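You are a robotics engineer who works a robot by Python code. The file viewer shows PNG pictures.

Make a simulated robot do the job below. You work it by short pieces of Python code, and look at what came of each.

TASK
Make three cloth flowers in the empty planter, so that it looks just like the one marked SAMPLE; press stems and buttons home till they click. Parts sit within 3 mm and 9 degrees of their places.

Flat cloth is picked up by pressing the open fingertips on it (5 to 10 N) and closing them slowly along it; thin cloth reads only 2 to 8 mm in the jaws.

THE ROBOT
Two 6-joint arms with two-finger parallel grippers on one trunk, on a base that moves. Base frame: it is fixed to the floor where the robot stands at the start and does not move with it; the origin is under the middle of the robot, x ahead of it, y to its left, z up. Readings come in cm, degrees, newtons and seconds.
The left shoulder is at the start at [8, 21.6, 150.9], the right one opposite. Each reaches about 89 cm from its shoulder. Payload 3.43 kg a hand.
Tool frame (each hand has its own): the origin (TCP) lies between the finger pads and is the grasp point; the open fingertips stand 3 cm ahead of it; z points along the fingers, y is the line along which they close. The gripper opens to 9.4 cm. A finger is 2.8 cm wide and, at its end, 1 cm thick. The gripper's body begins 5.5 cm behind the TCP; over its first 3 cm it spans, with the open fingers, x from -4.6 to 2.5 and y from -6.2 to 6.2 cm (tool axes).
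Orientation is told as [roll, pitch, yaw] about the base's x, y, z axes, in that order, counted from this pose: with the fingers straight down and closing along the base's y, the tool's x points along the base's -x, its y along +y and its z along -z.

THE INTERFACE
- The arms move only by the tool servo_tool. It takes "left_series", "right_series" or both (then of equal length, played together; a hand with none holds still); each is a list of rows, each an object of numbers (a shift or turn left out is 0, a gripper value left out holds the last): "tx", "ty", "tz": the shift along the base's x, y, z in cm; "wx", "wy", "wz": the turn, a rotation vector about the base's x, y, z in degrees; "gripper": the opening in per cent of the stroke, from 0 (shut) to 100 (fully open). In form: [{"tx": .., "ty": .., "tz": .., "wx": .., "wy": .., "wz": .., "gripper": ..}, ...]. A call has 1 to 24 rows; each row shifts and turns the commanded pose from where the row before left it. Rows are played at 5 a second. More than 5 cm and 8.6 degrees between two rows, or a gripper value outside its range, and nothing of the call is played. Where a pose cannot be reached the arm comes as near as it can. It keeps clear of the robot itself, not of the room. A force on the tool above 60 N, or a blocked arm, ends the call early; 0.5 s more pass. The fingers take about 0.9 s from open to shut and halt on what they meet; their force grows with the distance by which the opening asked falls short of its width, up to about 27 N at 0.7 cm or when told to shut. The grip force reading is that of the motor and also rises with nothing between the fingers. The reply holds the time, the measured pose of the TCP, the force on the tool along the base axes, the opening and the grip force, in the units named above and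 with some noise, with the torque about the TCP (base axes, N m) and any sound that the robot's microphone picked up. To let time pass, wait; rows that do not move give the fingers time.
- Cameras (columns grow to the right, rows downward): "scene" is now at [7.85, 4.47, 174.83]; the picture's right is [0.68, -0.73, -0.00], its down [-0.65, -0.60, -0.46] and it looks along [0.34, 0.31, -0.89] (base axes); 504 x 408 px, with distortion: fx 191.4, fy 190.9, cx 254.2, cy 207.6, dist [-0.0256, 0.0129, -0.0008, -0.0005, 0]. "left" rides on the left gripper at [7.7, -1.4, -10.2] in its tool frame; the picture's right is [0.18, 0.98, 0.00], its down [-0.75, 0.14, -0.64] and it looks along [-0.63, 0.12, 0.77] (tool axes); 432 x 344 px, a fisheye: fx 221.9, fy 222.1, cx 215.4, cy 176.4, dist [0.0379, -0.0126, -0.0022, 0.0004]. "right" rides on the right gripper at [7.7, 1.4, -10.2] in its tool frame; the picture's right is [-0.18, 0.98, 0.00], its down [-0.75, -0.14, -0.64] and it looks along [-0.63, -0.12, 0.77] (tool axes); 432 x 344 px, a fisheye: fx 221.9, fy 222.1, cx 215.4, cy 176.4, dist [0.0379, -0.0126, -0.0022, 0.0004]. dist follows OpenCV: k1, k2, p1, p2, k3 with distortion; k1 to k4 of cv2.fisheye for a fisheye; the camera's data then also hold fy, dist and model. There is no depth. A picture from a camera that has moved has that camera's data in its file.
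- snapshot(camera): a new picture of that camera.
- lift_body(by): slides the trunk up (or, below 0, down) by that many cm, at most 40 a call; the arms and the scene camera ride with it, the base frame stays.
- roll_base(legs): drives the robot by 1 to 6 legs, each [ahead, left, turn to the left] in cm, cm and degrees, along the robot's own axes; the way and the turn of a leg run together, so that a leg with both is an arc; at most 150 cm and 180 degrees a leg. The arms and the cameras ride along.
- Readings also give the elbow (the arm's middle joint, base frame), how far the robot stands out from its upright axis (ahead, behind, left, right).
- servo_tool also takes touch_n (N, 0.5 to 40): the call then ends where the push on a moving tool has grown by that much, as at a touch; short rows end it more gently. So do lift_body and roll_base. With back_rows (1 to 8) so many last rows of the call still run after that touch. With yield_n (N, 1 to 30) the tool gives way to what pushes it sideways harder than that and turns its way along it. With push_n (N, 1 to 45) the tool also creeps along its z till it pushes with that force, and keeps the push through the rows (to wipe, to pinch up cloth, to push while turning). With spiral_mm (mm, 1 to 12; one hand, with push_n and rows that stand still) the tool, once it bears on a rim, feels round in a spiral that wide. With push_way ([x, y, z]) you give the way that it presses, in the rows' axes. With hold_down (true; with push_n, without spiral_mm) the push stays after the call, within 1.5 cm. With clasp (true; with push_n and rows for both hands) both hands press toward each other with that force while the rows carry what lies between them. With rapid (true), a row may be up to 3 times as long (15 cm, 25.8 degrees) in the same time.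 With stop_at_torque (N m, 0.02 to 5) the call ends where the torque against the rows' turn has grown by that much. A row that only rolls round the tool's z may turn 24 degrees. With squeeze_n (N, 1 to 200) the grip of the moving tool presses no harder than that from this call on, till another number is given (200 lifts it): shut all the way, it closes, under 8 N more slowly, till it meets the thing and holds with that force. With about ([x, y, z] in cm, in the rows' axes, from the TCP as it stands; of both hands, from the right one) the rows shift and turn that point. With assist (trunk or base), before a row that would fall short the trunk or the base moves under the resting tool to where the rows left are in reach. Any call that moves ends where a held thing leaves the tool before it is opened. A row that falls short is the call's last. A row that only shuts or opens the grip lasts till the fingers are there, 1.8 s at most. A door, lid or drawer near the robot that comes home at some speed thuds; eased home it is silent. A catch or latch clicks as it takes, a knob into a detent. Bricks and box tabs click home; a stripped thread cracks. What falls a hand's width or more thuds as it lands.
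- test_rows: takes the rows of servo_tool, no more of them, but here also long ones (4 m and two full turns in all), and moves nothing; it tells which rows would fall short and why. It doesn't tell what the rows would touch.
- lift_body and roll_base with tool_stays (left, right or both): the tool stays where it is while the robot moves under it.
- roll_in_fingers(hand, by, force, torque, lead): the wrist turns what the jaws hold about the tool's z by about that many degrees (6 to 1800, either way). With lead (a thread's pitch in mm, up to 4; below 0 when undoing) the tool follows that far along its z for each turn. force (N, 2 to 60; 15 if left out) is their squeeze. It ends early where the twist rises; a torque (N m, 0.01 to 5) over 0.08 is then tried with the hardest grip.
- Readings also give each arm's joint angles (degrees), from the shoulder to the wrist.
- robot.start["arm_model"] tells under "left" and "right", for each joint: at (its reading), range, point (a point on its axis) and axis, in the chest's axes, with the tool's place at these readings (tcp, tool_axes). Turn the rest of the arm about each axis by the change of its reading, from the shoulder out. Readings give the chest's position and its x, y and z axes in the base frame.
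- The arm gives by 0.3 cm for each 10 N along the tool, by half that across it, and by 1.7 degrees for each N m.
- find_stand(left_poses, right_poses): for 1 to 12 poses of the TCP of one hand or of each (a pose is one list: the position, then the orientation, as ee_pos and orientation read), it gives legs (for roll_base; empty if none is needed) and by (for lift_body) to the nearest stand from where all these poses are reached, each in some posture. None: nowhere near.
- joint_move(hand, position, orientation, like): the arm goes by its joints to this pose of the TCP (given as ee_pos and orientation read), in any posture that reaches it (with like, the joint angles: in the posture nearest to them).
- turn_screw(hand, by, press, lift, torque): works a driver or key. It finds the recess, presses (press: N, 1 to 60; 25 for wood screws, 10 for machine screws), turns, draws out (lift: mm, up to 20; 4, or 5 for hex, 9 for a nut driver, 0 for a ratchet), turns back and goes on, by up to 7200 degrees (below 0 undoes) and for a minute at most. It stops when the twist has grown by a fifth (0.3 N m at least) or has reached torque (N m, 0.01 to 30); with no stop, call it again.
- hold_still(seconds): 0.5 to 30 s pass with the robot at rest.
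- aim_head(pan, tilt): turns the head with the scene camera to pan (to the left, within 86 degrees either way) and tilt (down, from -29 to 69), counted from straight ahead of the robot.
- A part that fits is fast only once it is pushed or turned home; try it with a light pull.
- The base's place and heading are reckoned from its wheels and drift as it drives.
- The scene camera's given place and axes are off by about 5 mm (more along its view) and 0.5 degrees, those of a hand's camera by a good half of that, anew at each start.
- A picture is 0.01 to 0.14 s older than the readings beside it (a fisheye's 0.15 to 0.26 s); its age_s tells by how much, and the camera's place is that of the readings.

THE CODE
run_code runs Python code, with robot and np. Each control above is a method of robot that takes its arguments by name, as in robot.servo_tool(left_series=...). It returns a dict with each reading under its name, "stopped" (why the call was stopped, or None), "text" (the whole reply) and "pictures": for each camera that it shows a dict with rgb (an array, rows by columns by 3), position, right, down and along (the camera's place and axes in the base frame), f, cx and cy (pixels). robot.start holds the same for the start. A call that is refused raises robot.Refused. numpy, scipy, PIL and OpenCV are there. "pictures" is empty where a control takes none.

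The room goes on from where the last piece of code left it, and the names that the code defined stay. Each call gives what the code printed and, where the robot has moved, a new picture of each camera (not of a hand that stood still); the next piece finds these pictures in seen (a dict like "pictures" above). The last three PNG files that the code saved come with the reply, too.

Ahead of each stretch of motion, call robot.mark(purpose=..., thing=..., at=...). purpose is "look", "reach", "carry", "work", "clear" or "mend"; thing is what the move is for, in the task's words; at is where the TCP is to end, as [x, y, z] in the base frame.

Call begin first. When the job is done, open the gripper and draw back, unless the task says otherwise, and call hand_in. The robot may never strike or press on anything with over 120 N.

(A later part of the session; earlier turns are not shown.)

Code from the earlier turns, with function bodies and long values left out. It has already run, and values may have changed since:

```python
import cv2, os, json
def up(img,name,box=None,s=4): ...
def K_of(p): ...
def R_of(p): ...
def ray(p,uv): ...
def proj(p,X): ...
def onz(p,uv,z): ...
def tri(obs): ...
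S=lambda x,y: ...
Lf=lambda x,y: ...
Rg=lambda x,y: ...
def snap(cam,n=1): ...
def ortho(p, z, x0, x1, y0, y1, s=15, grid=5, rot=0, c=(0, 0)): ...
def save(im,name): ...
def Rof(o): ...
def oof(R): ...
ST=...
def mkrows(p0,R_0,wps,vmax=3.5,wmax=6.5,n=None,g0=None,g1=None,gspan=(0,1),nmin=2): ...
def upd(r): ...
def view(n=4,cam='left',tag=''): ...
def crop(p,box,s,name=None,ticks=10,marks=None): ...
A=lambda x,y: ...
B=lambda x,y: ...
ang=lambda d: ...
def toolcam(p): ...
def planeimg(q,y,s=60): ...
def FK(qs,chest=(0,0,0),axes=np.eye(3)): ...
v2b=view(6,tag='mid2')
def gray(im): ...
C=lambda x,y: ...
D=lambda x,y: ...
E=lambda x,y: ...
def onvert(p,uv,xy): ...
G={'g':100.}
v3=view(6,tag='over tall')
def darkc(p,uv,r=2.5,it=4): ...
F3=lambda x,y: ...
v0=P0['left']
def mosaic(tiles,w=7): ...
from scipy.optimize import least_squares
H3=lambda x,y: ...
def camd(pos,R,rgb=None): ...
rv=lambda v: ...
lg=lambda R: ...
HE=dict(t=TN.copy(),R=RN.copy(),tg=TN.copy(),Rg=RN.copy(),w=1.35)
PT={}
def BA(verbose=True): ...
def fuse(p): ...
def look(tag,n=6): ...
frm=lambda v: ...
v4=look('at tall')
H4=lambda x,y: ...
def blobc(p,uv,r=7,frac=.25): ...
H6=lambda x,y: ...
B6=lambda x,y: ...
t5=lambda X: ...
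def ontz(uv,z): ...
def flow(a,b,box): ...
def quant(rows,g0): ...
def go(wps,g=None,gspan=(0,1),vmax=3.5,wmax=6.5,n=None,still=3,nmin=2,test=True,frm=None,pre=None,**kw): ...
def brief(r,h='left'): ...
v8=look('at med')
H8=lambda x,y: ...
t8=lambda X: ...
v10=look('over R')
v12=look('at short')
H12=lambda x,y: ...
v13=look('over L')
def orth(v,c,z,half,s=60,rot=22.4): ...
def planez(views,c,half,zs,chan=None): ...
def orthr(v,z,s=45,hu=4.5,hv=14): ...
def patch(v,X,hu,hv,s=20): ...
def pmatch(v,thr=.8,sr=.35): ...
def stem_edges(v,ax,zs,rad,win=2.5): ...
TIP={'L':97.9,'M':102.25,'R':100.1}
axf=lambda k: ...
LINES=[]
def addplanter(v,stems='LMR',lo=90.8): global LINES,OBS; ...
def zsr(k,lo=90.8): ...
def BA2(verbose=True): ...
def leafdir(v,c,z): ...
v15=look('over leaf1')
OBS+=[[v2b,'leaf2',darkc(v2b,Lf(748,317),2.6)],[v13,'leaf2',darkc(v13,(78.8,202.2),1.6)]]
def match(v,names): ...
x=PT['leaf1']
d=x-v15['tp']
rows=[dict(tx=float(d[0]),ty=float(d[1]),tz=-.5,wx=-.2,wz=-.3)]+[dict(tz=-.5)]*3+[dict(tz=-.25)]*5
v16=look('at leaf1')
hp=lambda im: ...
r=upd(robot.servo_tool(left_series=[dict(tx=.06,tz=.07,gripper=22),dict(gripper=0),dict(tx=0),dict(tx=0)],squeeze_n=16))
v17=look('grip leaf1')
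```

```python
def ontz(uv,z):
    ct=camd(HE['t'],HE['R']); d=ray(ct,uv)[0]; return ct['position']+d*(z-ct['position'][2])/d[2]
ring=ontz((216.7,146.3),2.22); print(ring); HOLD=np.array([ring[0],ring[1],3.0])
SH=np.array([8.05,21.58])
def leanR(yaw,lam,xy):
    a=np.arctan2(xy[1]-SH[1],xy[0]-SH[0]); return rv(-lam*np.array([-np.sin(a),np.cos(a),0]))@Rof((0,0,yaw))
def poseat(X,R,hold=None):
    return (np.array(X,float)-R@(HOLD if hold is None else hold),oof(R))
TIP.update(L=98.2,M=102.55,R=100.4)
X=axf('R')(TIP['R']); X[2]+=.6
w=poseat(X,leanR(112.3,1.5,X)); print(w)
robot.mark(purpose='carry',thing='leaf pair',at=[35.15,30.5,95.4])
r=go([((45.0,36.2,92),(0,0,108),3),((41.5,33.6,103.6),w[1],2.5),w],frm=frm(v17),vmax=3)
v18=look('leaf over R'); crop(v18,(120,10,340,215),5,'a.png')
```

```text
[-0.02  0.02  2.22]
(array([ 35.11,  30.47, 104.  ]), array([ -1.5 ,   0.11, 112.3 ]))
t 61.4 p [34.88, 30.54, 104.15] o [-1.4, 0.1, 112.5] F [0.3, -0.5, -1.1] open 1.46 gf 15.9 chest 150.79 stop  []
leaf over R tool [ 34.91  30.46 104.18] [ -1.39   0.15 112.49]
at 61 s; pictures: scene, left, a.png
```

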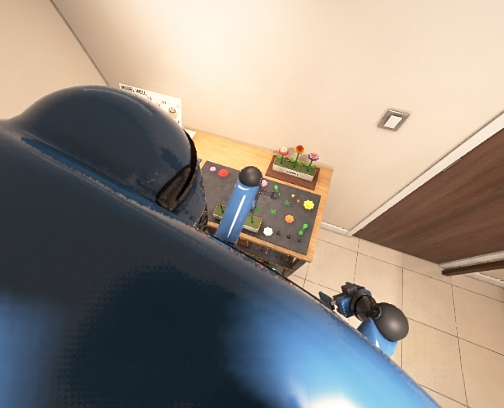

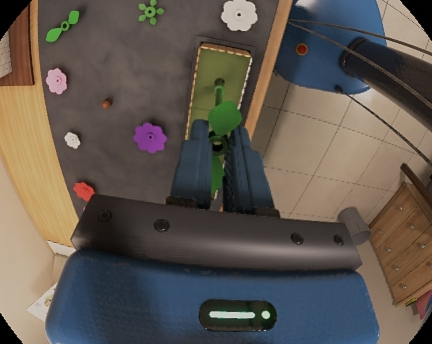

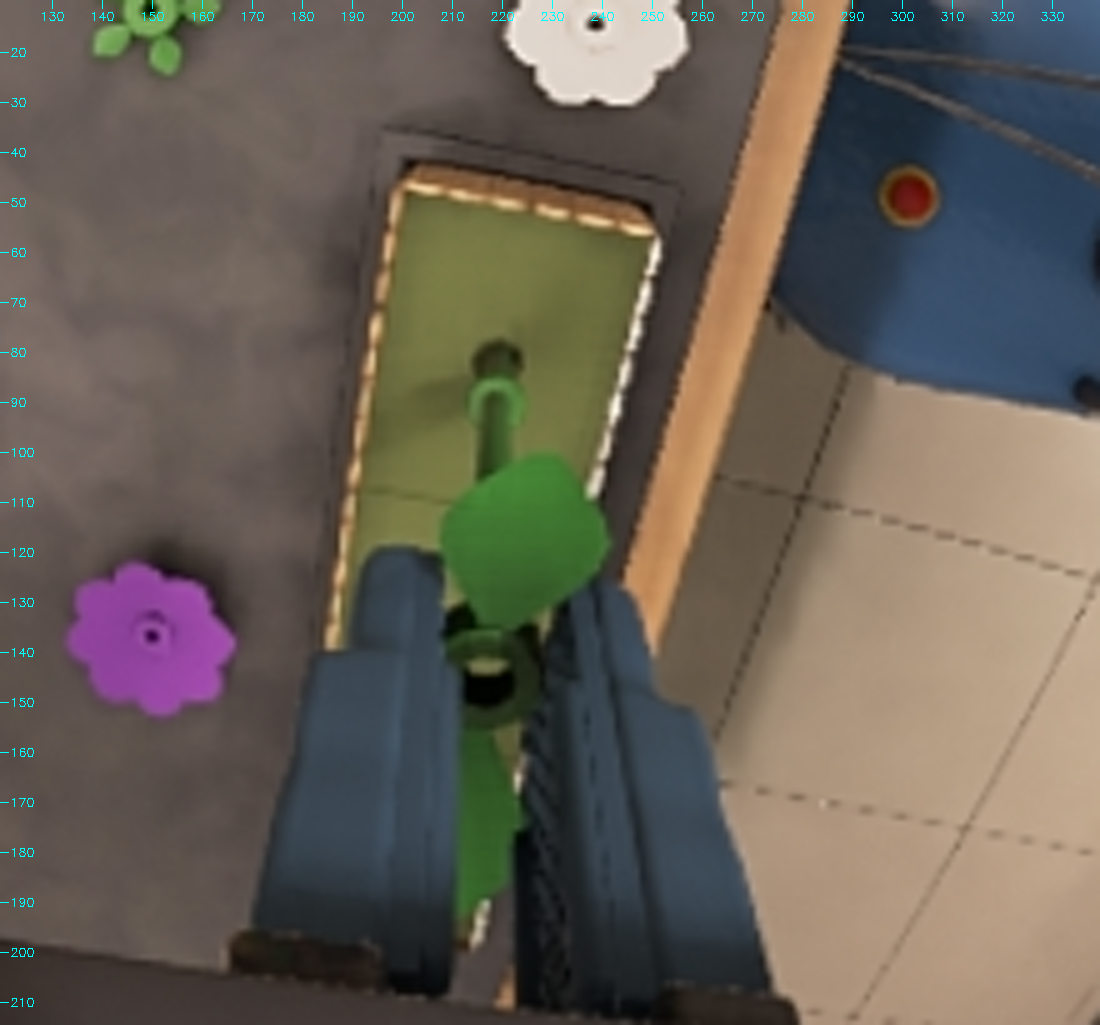

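```python
match(v17,['leaf2','white_m','pink_m'])
OBS=[o for o in OBS if not(o[0] is v16 and o[1]=='leaf1' and False)]
match(v18,['white_m','calyx1','purple','leaf2','pink_m'])
o=pmatch(v18,.7); print({n:(round(x[1],2),round(x[2],2),round(float(x[3]),2)) for n,x in o.items()})
addplanter(v18,''); 
for z,c,w,n in stem_edges(v18,axf('R'),np.arange(91.5,94,.4),[.325]*9): LINES.append([v18,'R',z,c,n]); print(round(z,1),(c-proj(v18['c'],axf('R')(z))[0])@n,w)
BA2(); print(v18['tp'],oof(v18['tR']))
rb=v18['tp']+v18['tR']@HOLD; print('ring bottom',rb,'axis',axf('R')(TIP['R']))
save(np.hstack([crop(v17,(195,90,250,200),9),crop(v18,(195,70,250,180),9,marks=list(proj(v18['c'],[axf('R')(z) for z in (86.6,90,TIP['R'])])))]),'a.png')
```

```text
leaf2 [-0.1  1. ]; white_m [-0.2  1.1]; pink_m [0.1 0.8]; 
white_m [0.5 0.6]; calyx1 [0.4 0.3]; purple [0.1 0.3]; leaf2 [-0.2  0.4]; pink_m [-0.2  0.5]; 
{'pb0': (np.float64(-0.17), np.float64(0.05), 0.88), 'pf1': (np.float64(-0.12), np.float64(-0.0), 0.72), 'pb1': (np.float64(-0.16), np.float64(0.12), 0.81), 'pb2': (np.float64(-0.14), np.float64(0.03), 0.89), 'pb3': (np.float64(-0.15), np.float64(0.05), 0.93), 'pb4': (np.float64(-0.15), np.float64(0.04), 0.87), 'pf10': (np.float64(-0.05), np.float64(0.28), 0.73), 'pr0': (np.float64(-0.13), np.float64(0.1), 0.83), 'pr1': (np.float64(-0.11), np.float64(0.12), 0.85), 'pr2': (np.float64(-0.09), np.float64(0.13), 0.87)}
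91.5 -1.3165159694710902 0.6044576653312811
91.9 -1.3421104297537587 0.6623176074721685
92.3 -1.3818460046092216 0.6571123234319894
92.7 -1.4747352939081442 0.6396969730023171
93.1 -1.5518413938899933 0.6493298614329607
93.5 -1.5520786304467524 0.6594780008464627
93.9 -1.380364125293925 0.6221144461087643
cost 145.1 1026 t [  7.68  -1.47 -10.17] dR [ 0.02 -0.15  0.2 ] dev sd [0.08 0.07 0.05 0.04 0.04 0.05]
L hole [28.99 45.24 86.66] axis [28.99 45.24] [0. 0.] tip [28.99 45.24 98.2 ] None
M hole [32.03 37.79 86.69] axis [32.03 37.8 ] [0.18 0.28] tip [ 32.07  37.88 102.55] [ 32.1   37.91 102.63]
R hole [35.07 30.42 86.72] axis [35.05 30.44] [-0.17  0.48] tip [ 35.01  30.56 100.4 ] None
[ 34.99  30.46 104.13] [ -1.37   0.15 112.49]
ring bottom [ 35.03  30.49 101.13] axis [ 35.01  30.56 100.4 ]
at 61 s; pictures: a.png
```

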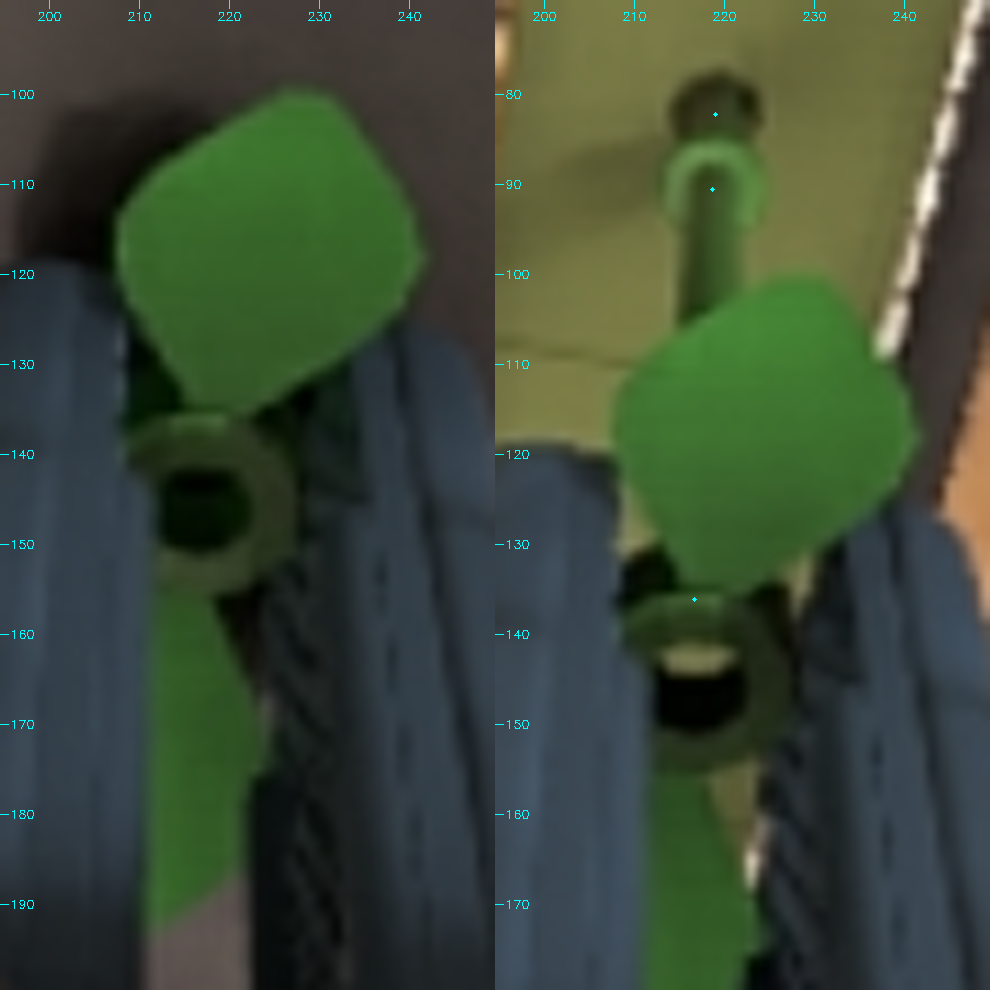

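```python
TIP.update(L=98.3,M=102.65,R=100.5)
ring=ontz((216.8,146.0),2.18); HOLD=np.array([ring[0],ring[1],3.0]); print(HOLD)
w=poseat(np.r_[axf('R')(98)[:2],98.2],Rof((0,0,112.3)))
r=go([w],frm=frm(v18),vmax=.6,touch_n=3,still=3)
v19=look('leaf on pin R'); match(v19,['white_m','calyx1','purple','leaf2','pink_m']); addplanter(v19,'')
crop(v19,(195,75,250,190),9,'a.png',marks=list(proj(v19['c'],[axf('R')(z) for z in (86.7,90.1,TIP['R'])])))
```

```text
[0.04 0.01 3.  ]
t 63.6 p [35.05, 30.7, 101.08] o [-0.4, 0.1, 112.5] F [-0.4, 0.2, -0.3] open 1.46 gf 15.2 chest 150.79 stop  []
leaf on pin R tool [ 35.02  30.66 101.14] [ -0.38   0.09 112.53]
white_m [-0.3  0.1]; calyx1 [-0.3  0.3]; purple [-0.5 -0. ]; leaf2 [-0.5  0.5]; pink_m [-0.4  0.3];
at 64 s; pictures: scene, left, a.png
```

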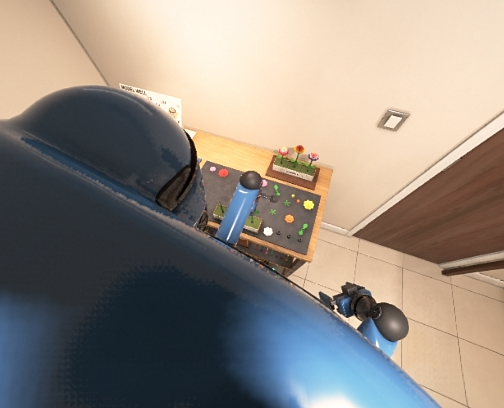

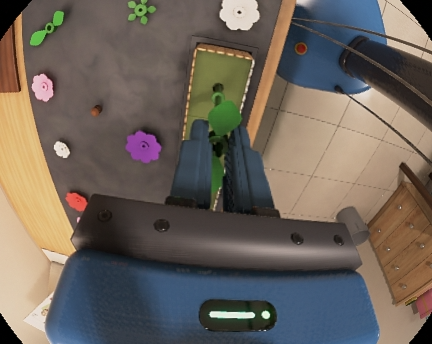

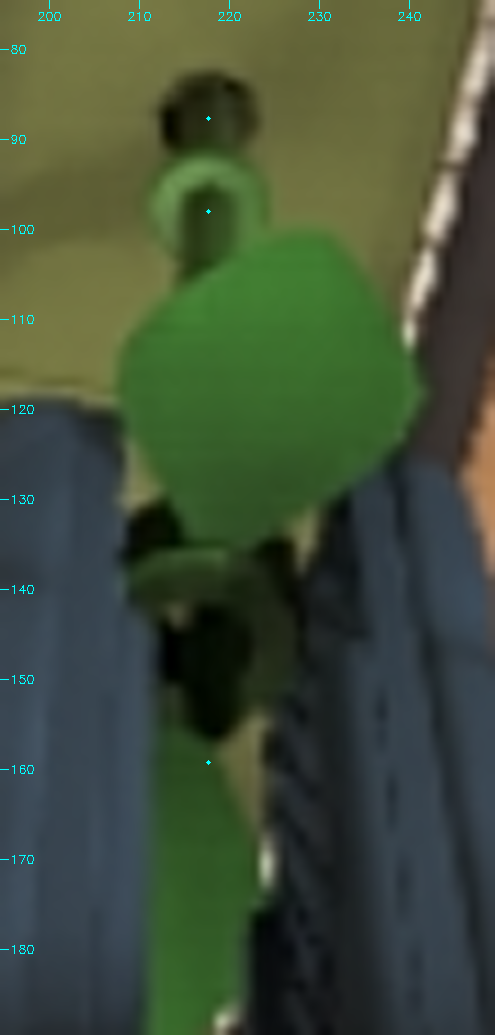

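```python
rows=[dict(ty=-.14,tz=-.4,wx=.1,wy=.3)]+[dict(tz=-.4)]*5+[dict(tz=-.5)]*6
r=upd(robot.servo_tool(left_series=rows,touch_n=3)); brief(r)
r=upd(robot.hold_still(seconds=.5)); brief(r)
v20=look('leaf down R'); crop(v20,(170,60,270,215),6,'a.png')
```

```text
t 65.1 p [34.97, 30.71, 99.9] o [0.3, -0.2, 112.5] F [1.9, -2.4, 0.7] open 1.46 gf 15.4 chest 150.78 stop stopped in row 5 (left hand): the force on the tool changed by as much as was asked; the c []
t 65.6 p [34.93, 30.69, 99.92] o [0.3, -0.3, 112.5] F [0.6, 0.0, 1.2] open 1.46 gf 15.2 chest 150.78 stop  []
leaf down R tool [34.96 30.54 99.89] [  0.33  -0.22 112.47]
at 66 s; pictures: scene, left, a.png
```

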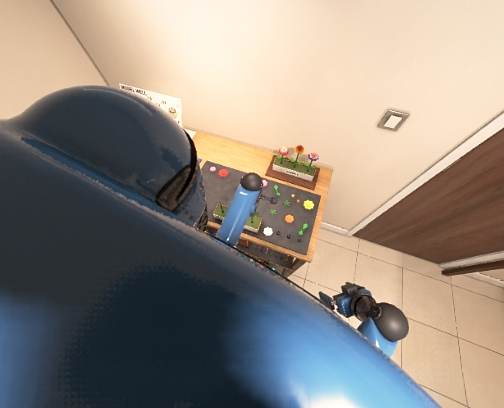

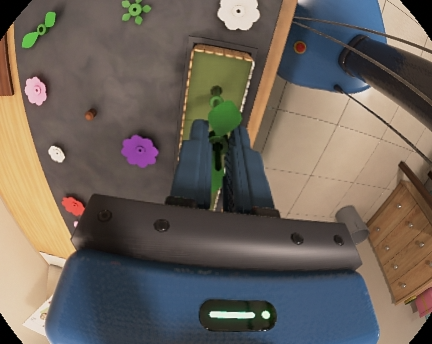

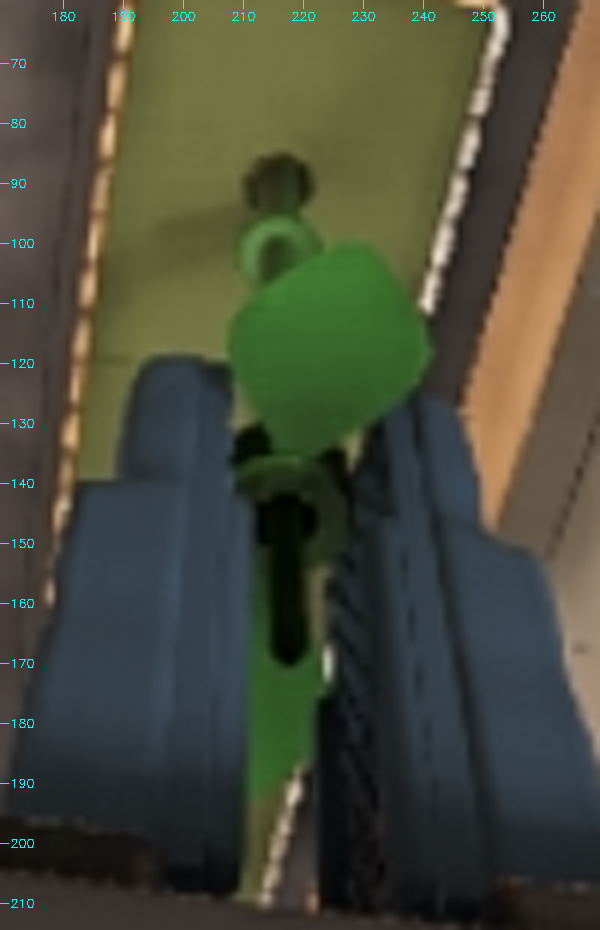

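```python
def locate(v,verbose=True,extra=()):
    ob=[o for o in OBS if o[0] is v and o[1] in PT]; ln=[l for l in LINES if l[0] is v]
    X=np.array([PT[o[1]] for o in ob]).reshape(-1,3); uv=np.array([o[2] for o in ob]).reshape(-1,2); sg=np.array([o[3] if len(o)>3 else .25 for o in ob])
    LX=np.array([axf(l[1])(l[2]) for l in ln]).reshape(-1,3); lc=np.array([l[3] for l in ln]).reshape(-1,2); lnn=np.array([l[4] for l in ln]).reshape(-1,2)
    Rr=Rof(v['ori']); Rc=R_of(v)
    def res(x):
        tp=v['tcp']+x[:3]; tR=rv(x[3:])@Rr; c=camd(tp+tR@HE['t'],tR@HE['R'])
        r=[x[:3]/.08,x[3:]/.06,(tp+tR@HE['tg']-v['position'])/.08,lg(tR@HE['Rg']@Rc.T)/.06]
        if len(ob): r.append(((proj(c,X)-uv)/sg[:,None]).ravel())
        if len(ln): r.append(((proj(c,LX)-lc)*lnn).sum(1)/.35)
        return np.concatenate(r)
    s=least_squares(res,np.zeros(6),loss='soft_l1',f_scale=1.5)
    v['tp']=v['tcp']+s.x[:3]; v['tR']=rv(s.x[3:])@Rr; v['c']=camd(v['tp']+v['tR']@HE['t'],v['tR']@HE['R'],v['rgb'])
    if verbose: print('  loc',v['tag'],v['tp'].round(2),oof(v['tR']),'n',len(ob),len(ln),'cost',round(s.cost,1))
match(v20,['white_m','calyx1','purple','leaf2','pink_m']); addplanter(v20,'')
for v in [v18,v19,v20]: locate(v)
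for v,uv in [(v19,(217.9,155.9)),(v20,(217.6,169.8))]:
    for z in [100.4,100.6]:
        X=onz(v['c'],uv,z); print(z,X,v['tR'].T@(X-v['tp']))
print(ontz((216.8,146.0),2.18))
g=dict(v20); g['rgb']=(255*(v20['rgb']/255.)**.5).astype(np.uint8); crop(g,(200,125,236,180),18,'a.png',ticks=5)
```

```text
white_m [0.5 0.1]; calyx1 [0.5 0. ]; purple [ 0.2 -0.2]; leaf2 [0.2 0. ]; pink_m [ 0.2 -0.2]; 
  loc leaf over R [ 34.99  30.46 104.13] [ -1.37   0.15 112.49] n 13 7 cost 7.2
  loc leaf on pin R [ 35.02  30.62 101.12] [ -0.35   0.09 112.51] n 12 0 cost 8.2
  loc leaf down R [35.01 30.56 99.9 ] [  0.33  -0.24 112.48] n 13 0 cost 11.2
100.4 [ 35.1   30.36 100.4 ] [0.28 0.03 0.72]
100.6 [ 35.18  30.24 100.6 ] [0.41 0.   0.52]
100.4 [ 35.07  30.39 100.4 ] [ 0.18  0.02 -0.5 ]
100.6 [ 35.16  30.25 100.6 ] [ 0.34 -0.01 -0.7 ]
[0.04 0.01 2.18]
at 66 s; pictures: a.png
```

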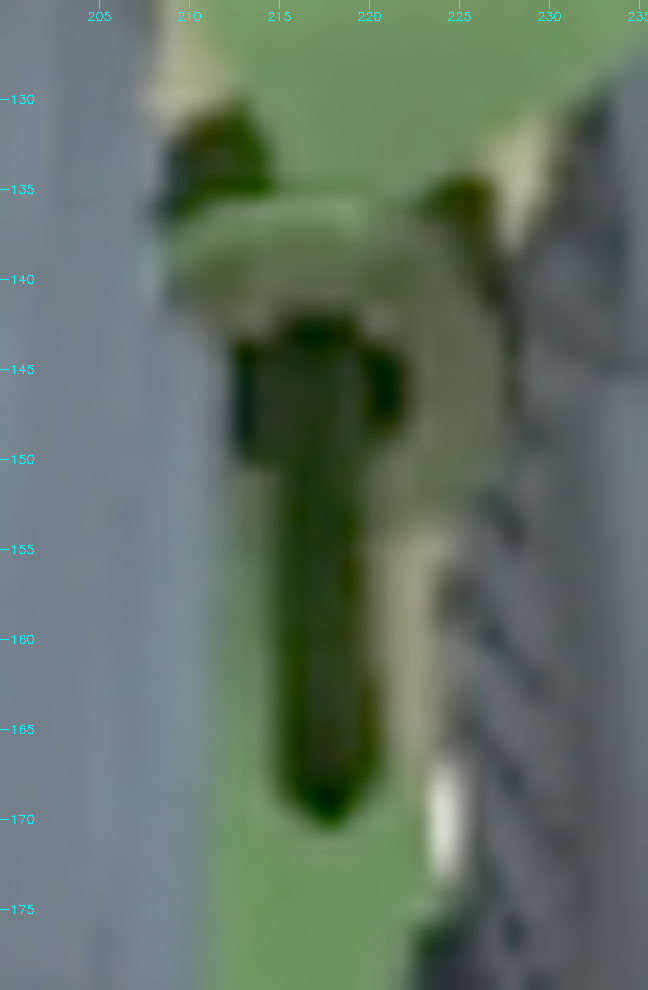

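```python
rows=[dict(tx=.05,ty=-.14),dict(tz=-.15),dict(tz=-.25)]+[dict(tz=-.5)]*8
r=upd(robot.servo_tool(left_series=rows,touch_n=4)); brief(r)
r=upd(robot.hold_still(seconds=.5)); brief(r)
v21=look('leaf down R2'); match(v21,['white_m','calyx1','purple','leaf2','pink_m']); addplanter(v21,''); locate(v21); crop(v21,(170,60,270,215),6,'a.png')
```

```text
t 68.2 p [34.9, 30.42, 95.41] o [0.4, -0.2, 112.6] F [-0.1, 0.2, 0.0] open 1.46 gf 15.4 chest 150.78 stop  []
t 68.7 p [34.91, 30.42, 95.44] o [0.3, -0.2, 112.5] F [0.6, 0.3, 0.0] open 1.46 gf 15.7 chest 150.78 stop  []
leaf down R2 tool [34.93 30.35 95.44] [  0.3   -0.24 112.49]
white_m [1.3 0.7]; calyx1 [1.4 0.4]; purple [0.9 0. ]; leaf2 [0.6 0.5]; pink_m [0.6 0.3]; 
  loc leaf down R2 [35.08 30.36 95.44] [  0.32  -0.25 112.48] n 12 0 cost 10.8
at 69 s; pictures: scene, left, a.png
```

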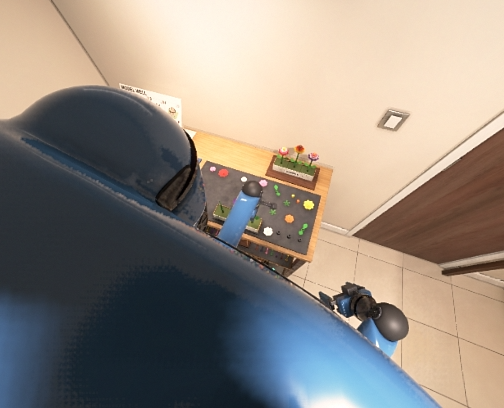

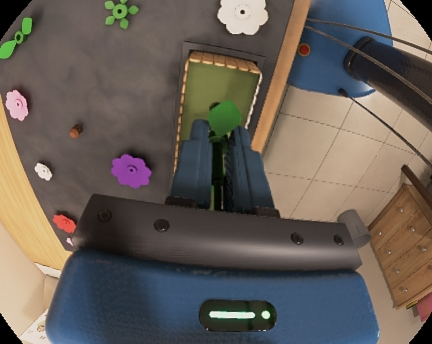

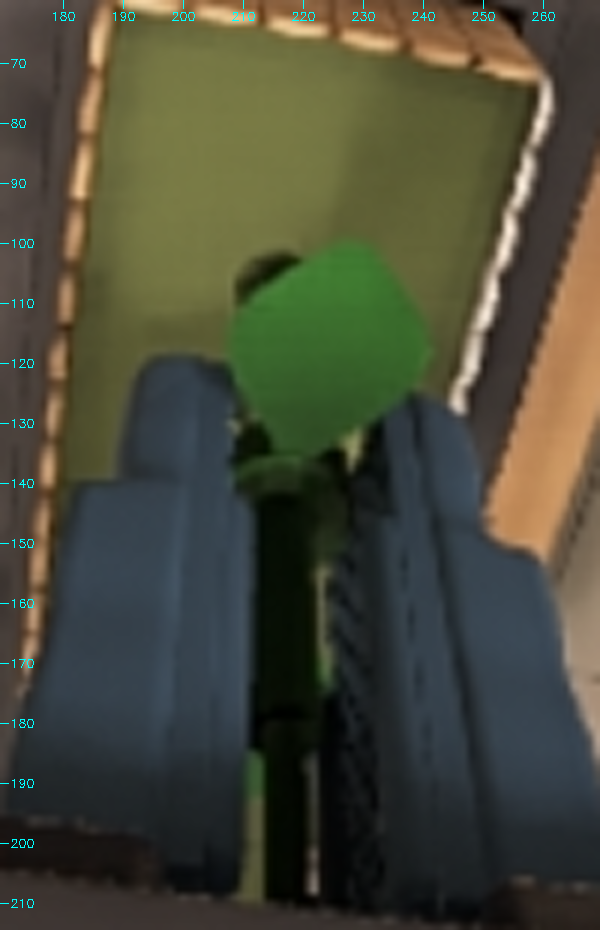

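```python
print('near tip',ontz((227.5,100.3),1.0))
robot.mark(purpose='clear',thing='leaf pair',at=[36.2,27.6,98.5])
r=upd(robot.servo_tool(left_series=[dict(gripper=30),dict(gripper=30)])); G['g']=30; brief(r)
r=go([((36.25,27.5,98.8),(0,0,112.3))],frm=frm(v21),vmax=1.6)
v22=look('after leaf R'); match(v22,['white_m','calyx1','purple','leaf2','pink_m']); addplanter(v22,''); locate(v22); crop(v22,(150,60,290,215),6,'a.png')
```

```text
near tip [ 3.69 -0.1   1.  ]
t 69.7 p [34.92, 30.42, 95.42] o [0.3, -0.2, 112.5] F [-0.7, -0.5, 0.2] open 2.84 gf 0.0 chest 150.78 stop  []
t 71.4 p [36.18, 27.69, 98.87] o [0.1, 0.1, 112.1] F [-0.8, -0.2, 0.1] open 2.84 gf 0.1 chest 150.78 stop  []
after leaf R tool [36.19 27.57 98.84] [  0.09   0.04 112.15]
white_m [-0.2 -0.1]; calyx1 [-0.   0.1]; purple [-0.1 -0.3]; leaf2 [-0.3  0.3]; pink_m [-0.1  0.1]; 
  loc after leaf R [36.19 27.55 98.84] [  0.09   0.02 112.14] n 8 0 cost 7.0
at 71 s; pictures: scene, left, a.png
```

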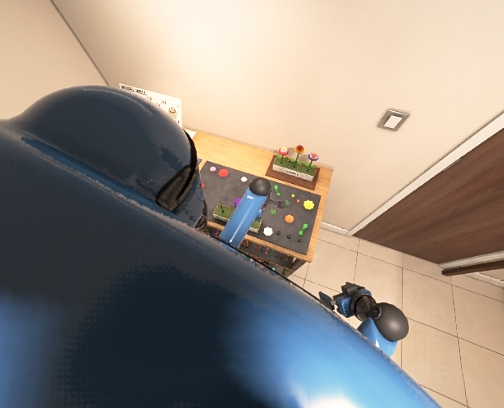

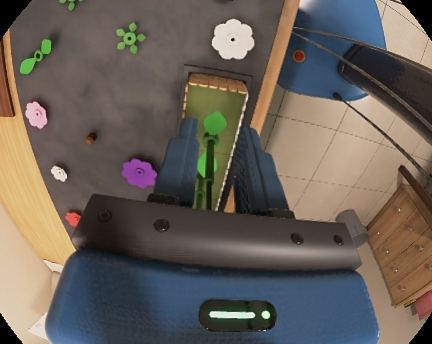

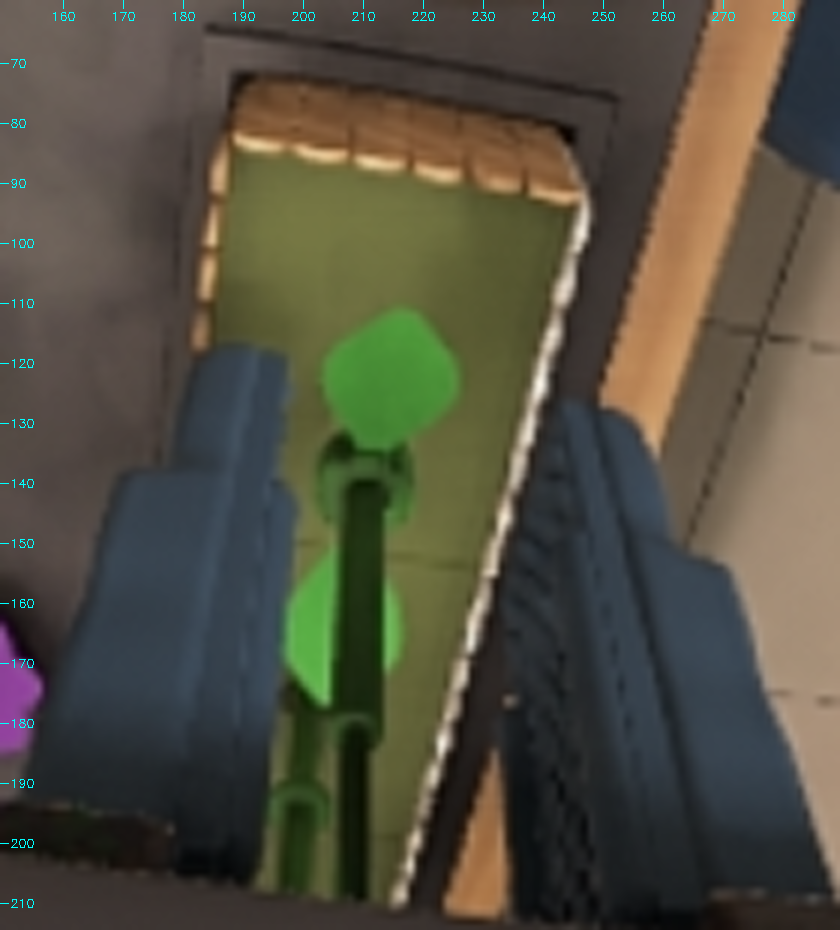

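```python
print('ring',onvert(v22['c'],(210.4,142.8),axf('R')(91)),'shoulder',onvert(v22['c'],(208.6,181.6),PT['hR']))
t_=onz(v22['c'],(216.6,111.0),92.1); print('tip',t_,ang(axf('R')(91)-t_),np.linalg.norm((axf('R')(91)-t_)[:2]))
for z,c,w,n in stem_edges(v22,axf('R'),np.r_[np.arange(95.6,96.2,.3),np.arange(97.5,98.8,.3)],[.325]*2+[.195]*5): LINES.append([v22,'R',z,c,n]); print(round(z,1),(c-proj(v22['c'],axf('R')(z))[0])@n,w)
x=PT['leaf2']; print(x)
def lift(by):
    r=upd(robot.lift_body(by=float(by))); brief(r); return r
robot.mark(purpose='reach',thing='leaf pair',at=[x[0],x[1],88.3])
r=go([((45,28,98.8),(0,0,95),4),((x[0],x[1],96.3),(0,0,54.3))],frm=frm(v22),vmax=3.5,still=0)
r=lift(-8)
r=upd(robot.hold_still(seconds=.5)); brief(r)
v23=look('over leaf2'); match(v23,['leaf2','calyx2','pink_m','calyx1','purple']); locate(v23); crop(v23,(60,10,400,215),4,'a.png')
```

```text
ring [34.98 30.44 91.12] shoulder [35.04 30.41 96.7 ]
tip [36.47 27.06 92.1 ] 112.72829853670504 3.7080489199964277
95.6 -0.5934026953147529 0.6881223787701828
95.9 -0.6790274479095507 0.6803885534323657
97.5 -0.6643252952319735 0.36557058109388235
97.8 -0.8306614092860918 0.3517420025002984
98.1 -0.923356356758066 0.3500106944607205
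98.4 -0.9721449388626161 0.35702890231518764
[59.32 34.07 83.66]
t 74.1 p [59.34, 34.1, 96.41] o [-0.3, 0.0, 54.0] F [1.1, 0.6, -0.3] open 2.84 gf 0.1 chest 150.78 stop  []
t 75.6 p [59.36, 34.16, 88.29] o [-0.3, 0.0, 54.0] F [0.6, -0.4, -0.7] open 2.84 gf 0.0 chest 142.66 stop  []
t 76.1 p [59.38, 34.16, 88.26] o [-0.3, 0.0, 54.0] F [-0.7, 0.7, 1.2] open 2.84 gf 0.0 chest 142.66 stop  []
over leaf2 tool [59.36 34.08 88.24] [-0.31  0.02 53.98]
leaf2 [-0.2  0.6]; purple [-1.   0.5]; 
  loc over leaf2 [59.31 34.01 88.29] [-0.3   0.02 54.  ] n 2 0 cost 3.4
at 76 s; pictures: scene, right, left, a.png
```

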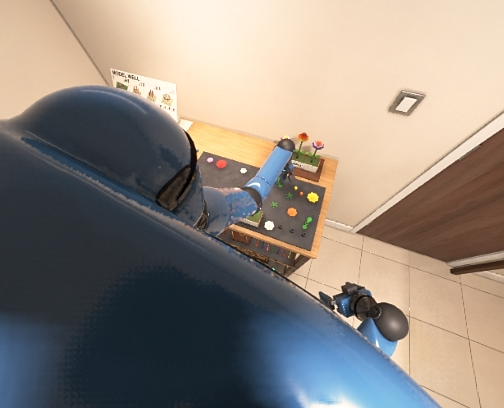

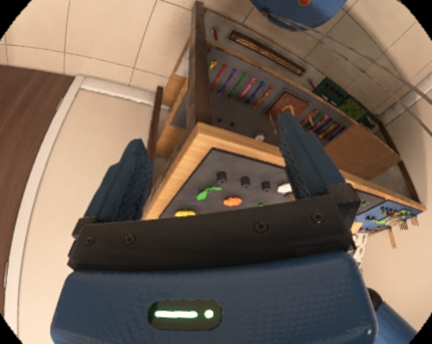

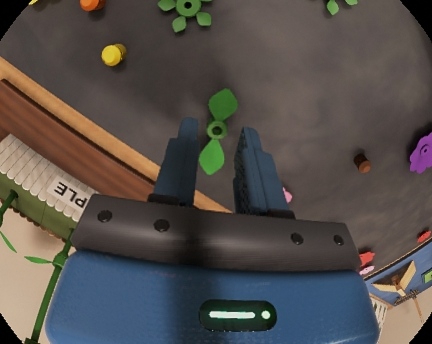

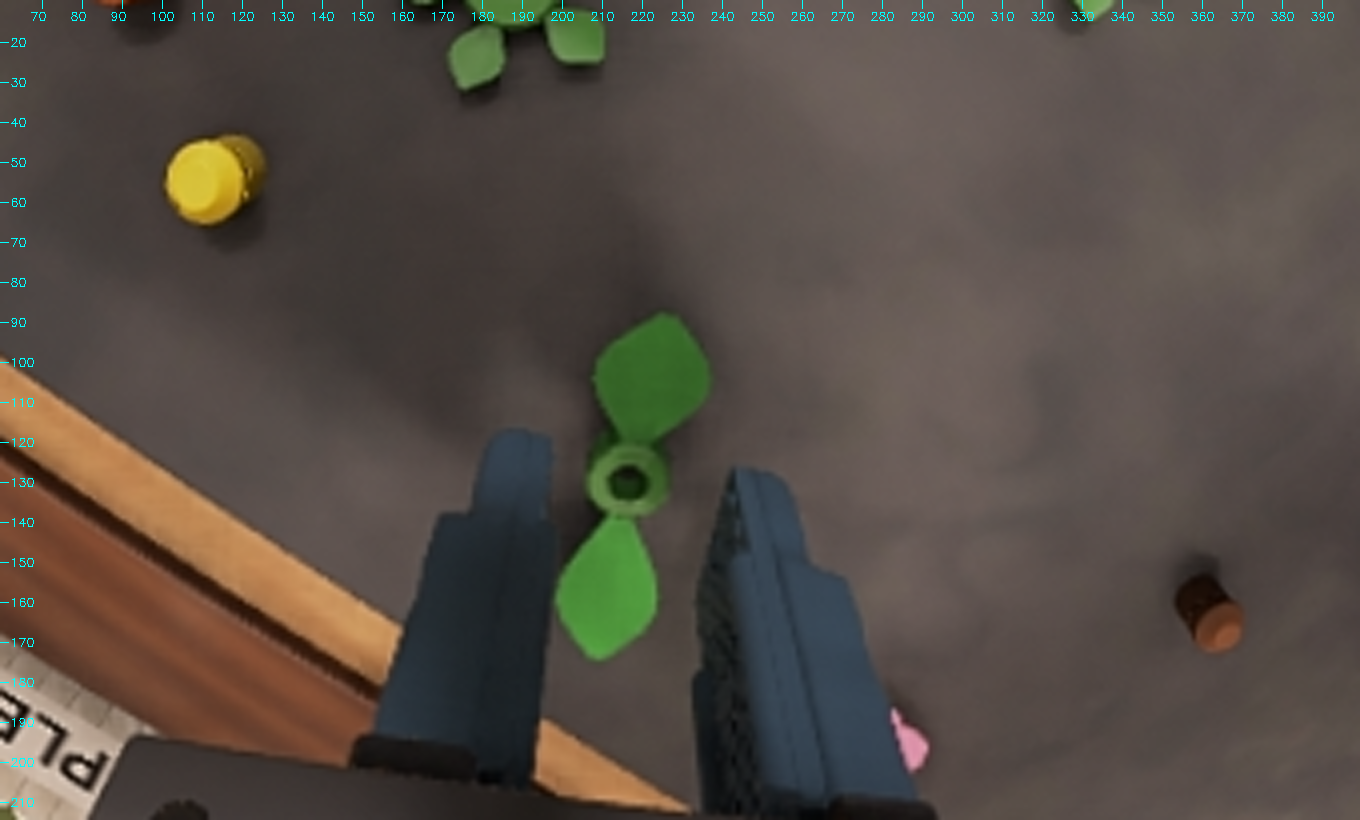

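```python
def descend_close(d,ztouch=85.87,pre=22,sq=16,dw=(0,0,0)):
    z=ST['left']['p'][2]; dz=z-(ztouch+.45); n=max(1,int(np.ceil(dz/.5)))
    rows=[dict(tx=float(d[0]/n),ty=float(d[1]/n),tz=-dz/n,wx=dw[0]/n,wy=dw[1]/n,wz=dw[2]/n) for i in range(n)]+[dict(tz=-.2)]*4
    r=upd(robot.servo_tool(left_series=rows,touch_n=3)); brief(r)
    if not r['stopped'] or abs(r['left_ee_pos'][2]-ztouch)>.2: print('UNEXPECTED'); return None
    r=upd(robot.servo_tool(left_series=[dict(tz=.07,gripper=pre),dict(gripper=0),dict(tx=0),dict(tx=0)],squeeze_n=sq)); G['g']=0; brief(r)
    return r
r=descend_close(PT['leaf2']-v23['tp'],dw=(.2,.2,.3))
v24=look('grip leaf2'); crop(v24,(170,90,270,200),8,'a.png')
```

```text
t 78.3 p [59.41, 34.17, 85.88] o [-0.3, 0.1, 54.5] F [0.4, -0.3, 0.0] open 2.84 gf 0.0 chest 142.66 stop stopped in row 8 (left hand): the force on the tool changed by as much as was asked; the c []
t 80.0 p [59.29, 34.19, 85.83] o [-0.3, 0.1, 54.5] F [-0.5, 1.5, 0.3] open 1.47 gf 16.1 chest 142.66 stop  []
grip leaf2 tool [59.31 34.12 85.91] [-0.26  0.14 54.55]
at 80 s; pictures: scene, left, a.png
```

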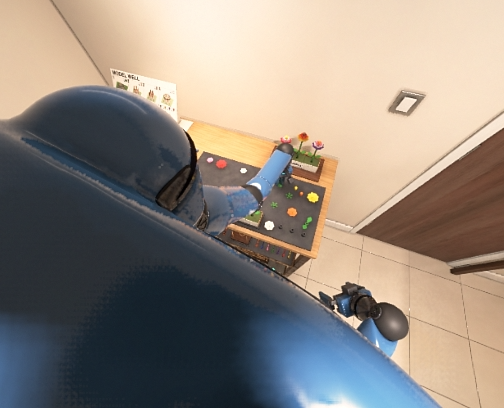

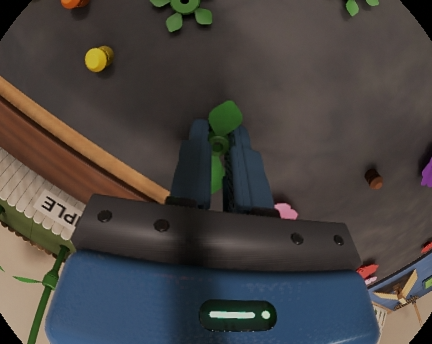

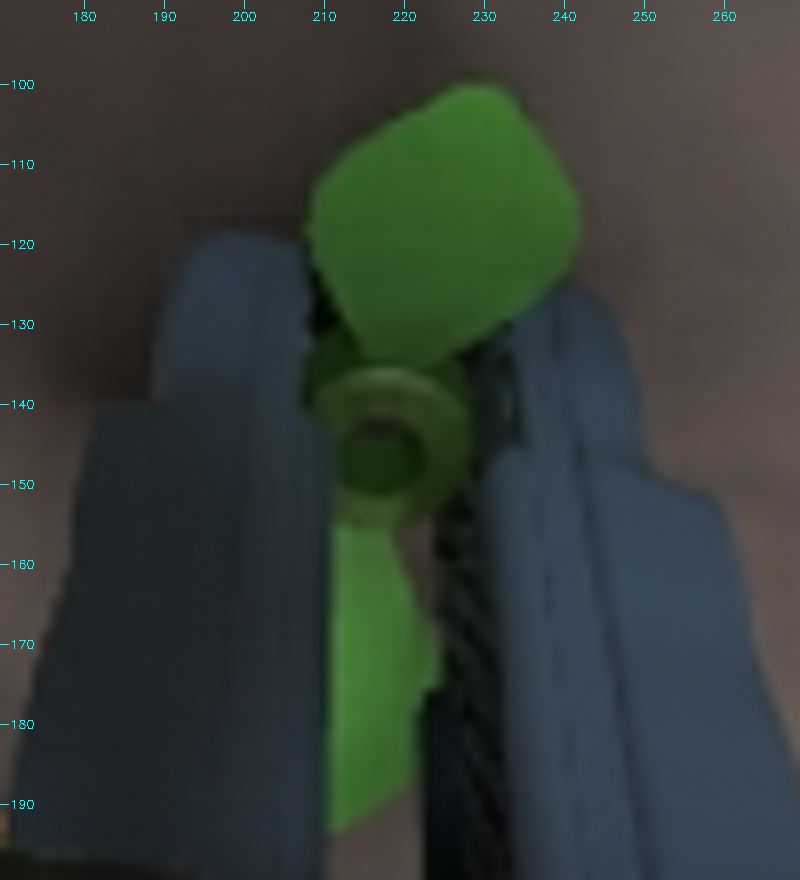

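```python
ring=ontz((217.0,146.2),2.18); HOLD=np.array([ring[0],ring[1],3.0]); print(HOLD)
BA2()
TIP.update(L=98.3,M=float(PT['tM'][2]),R=100.4)
X=axf('M')(TIP['M']); X[2]+=.55
w=poseat(X,leanR(112.3,5,X)); print(w)
robot.mark(purpose='carry',thing='leaf pair',at=[32.1,37.9,97.7])
r=lift(8.2)
r=go([((40,39.5,105.8),oof(leanR(103,4.5,(40,39.5))),3),w],vmax=3.2)
v25=look('leaf over M'); match(v25,['white_m','calyx1','purple','pink_m','red_s','calyx3','calyx2']); addplanter(v25,''); locate(v25); crop(v25,(120,0,340,215),5,'a.png')
print('ring bottom',v25['tp']+v25['tR']@HOLD,'axis',axf('M')(TIP['M']))
```

```text
[0.03 0.03 3.  ]
cost 175.2 1186 t [  7.74  -1.49 -10.23] dR [-0.   -0.22  0.21] dev sd [0.08 0.06 0.05 0.04 0.04 0.04]
L hole [28.98 45.23 86.72] axis [28.98 45.23] [-0.  0.] tip [28.98 45.23 98.3 ] None
M hole [32.02 37.79 86.74] axis [32.01 37.79] [0.11 0.22] tip [ 32.04  37.85 102.65] [ 32.07  37.88 102.7 ]
R hole [35.06 30.41 86.78] axis [35.04 30.42] [-0.4  0.5] tip [ 34.95  30.55 100.5 ] None
(array([ 31.84,  37.75, 106.24]), array([ -4.89,  -1.03, 112.34]))
t 81.5 p [59.38, 34.17, 94.0] o [-0.3, 0.0, 54.5] F [-0.7, -0.3, 0.0] open 1.47 gf 15.8 chest 150.76 stop  []
t 84.9 p [31.77, 37.75, 106.15] o [-4.5, -0.9, 112.7] F [-0.2, -0.3, -0.1] open 1.47 gf 16.0 chest 150.76 stop  []
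leaf over M tool [ 31.8   37.71 106.13] [ -4.55  -0.9  112.65]
purple [ 0.5 -0.3]; pink_m [0.1 1. ]; red_s [ 1.4 -0.4]; calyx3 [-0.5  4.7]; 
  loc leaf over M [ 31.82  37.77 106.18] [ -4.55  -0.93 112.56] n 9 0 cost 16.7
ring bottom [ 32.    37.87 103.19] axis [ 32.04  37.85 102.7 ]
at 85 s; pictures: scene, right, left, a.png
```

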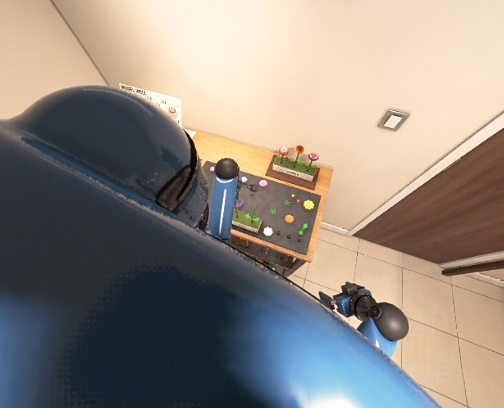

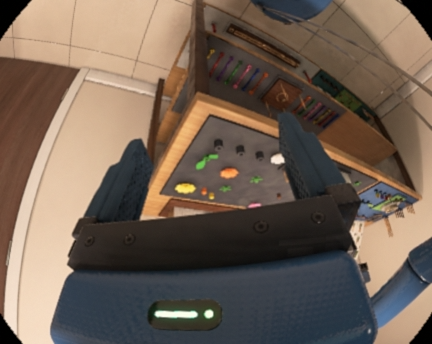

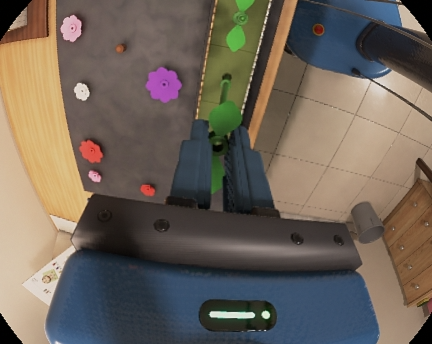

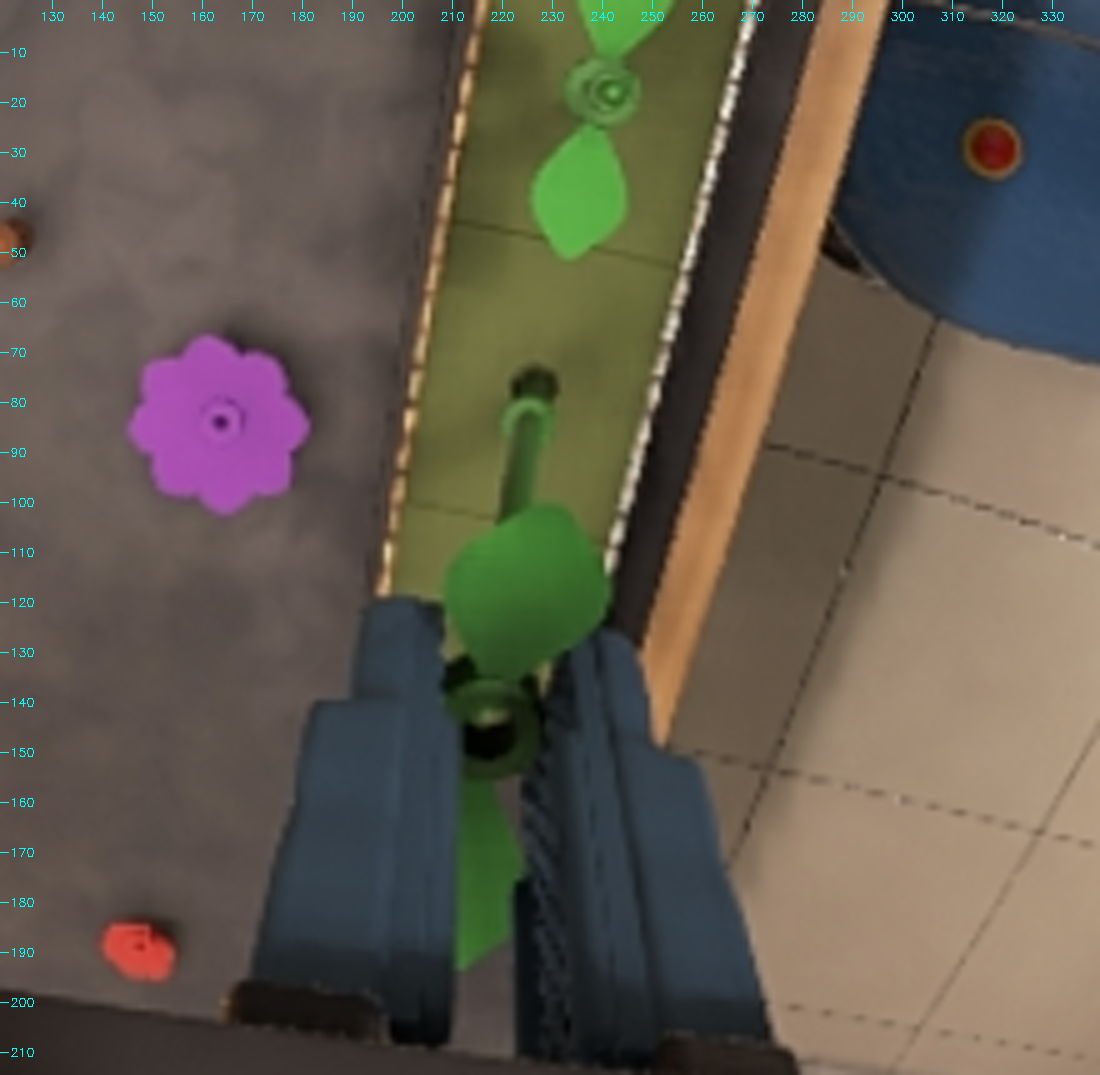

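```python
OBS+=[[v25,'tR',np.array([241.8,17.8]),.3],[v19,'tR',np.array([217.9,155.9]),.4],[v20,'tR',np.array([217.6,169.8]),.4]]
OBS+=[[v25,'white_s',darkc(v25,(82.3,91.5),1.6)],[v0,'white_s',darkc(v0,Lf(655,454),1.6)]] if False else []
for z,c,w,n in stem_edges(v25,axf('M'),np.arange(92.5,95.5,.4),[.325]*8): LINES.append([v25,'M',z,c,n]); print(round(z,1),round((c-proj(v25['c'],axf('M')(z))[0])@n,2),round(w,2),end='; ')
BA2()
print('ring bottom',v25['tp']+v25['tR']@HOLD,'axis',axf('M')(TIP['M']),v25['tp'])
w=poseat(np.r_[axf('M')(100)[:2],100.3],Rof((0,0,112.3)))
r=go([w],frm=frm(v25),vmax=.6,wmax=1.2,touch_n=3,still=3)
v26=look('leaf on pin M'); match(v26,['purple','pink_m','red_s']); addplanter(v26,''); locate(v26)
def gam(v,e=.55): g=dict(v); g['rgb']=(255*(v['rgb']/255.)**e).astype(np.uint8); return g
crop(gam(v26),(200,125,236,180),16,'a.png',ticks=5,marks=list(proj(v26['c'],[PT['tM']])))
print('ring bottom',v26['tp']+v26['tR']@HOLD,'axis',axf('M')(100))
```

```text
92.5 0.28 0.62; 92.9 0.38 0.62; 93.3 0.32 0.63; 93.7 0.25 0.62; 94.1 0.34 0.63; 94.5 0.5 0.64; 94.9 0.54 0.61; 95.3 0.49 0.59; cost 194.6 1230 t [  7.75  -1.48 -10.23] dR [ 0.02 -0.24  0.22] dev sd [0.07 0.06 0.05 0.04 0.04 0.06]
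L hole [28.98 45.22 86.72] axis [28.98 45.22] [ 0. -0.] tip [28.98 45.22 98.3 ] None
M hole [32.02 37.78 86.74] axis [32.01 37.79] [0.09 0.23] tip [ 32.04  37.85 102.7 ] [ 32.06  37.88 102.69]
R hole [35.06 30.41 86.78] axis [35.05 30.42] [-0.42  0.51] tip [ 34.94  30.54 100.4 ] [ 35.09  30.38 100.43]
ring bottom [ 31.97  37.83 103.21] axis [ 32.04  37.85 102.7 ] [ 31.78  37.73 106.2 ]
t 87.2 p [31.97, 38.05, 103.29] o [-0.1, -0.3, 112.1] F [0.1, -0.7, 0.5] open 1.47 gf 15.7 chest 150.76 stop  []
leaf on pin M tool [ 32.01  37.94 103.36] [ -0.11  -0.28 112.12]
purple [0.2 0.7]; pink_m [0.2 0.6]; 
  loc leaf on pin M [ 32.09  37.87 103.35] [ -0.11  -0.27 112.12] n 7 0 cost 5.7
ring bottom [ 32.07  37.85 100.35] axis [ 32.03  37.84 100.  ]
at 87 s; pictures: scene, left, a.png
```

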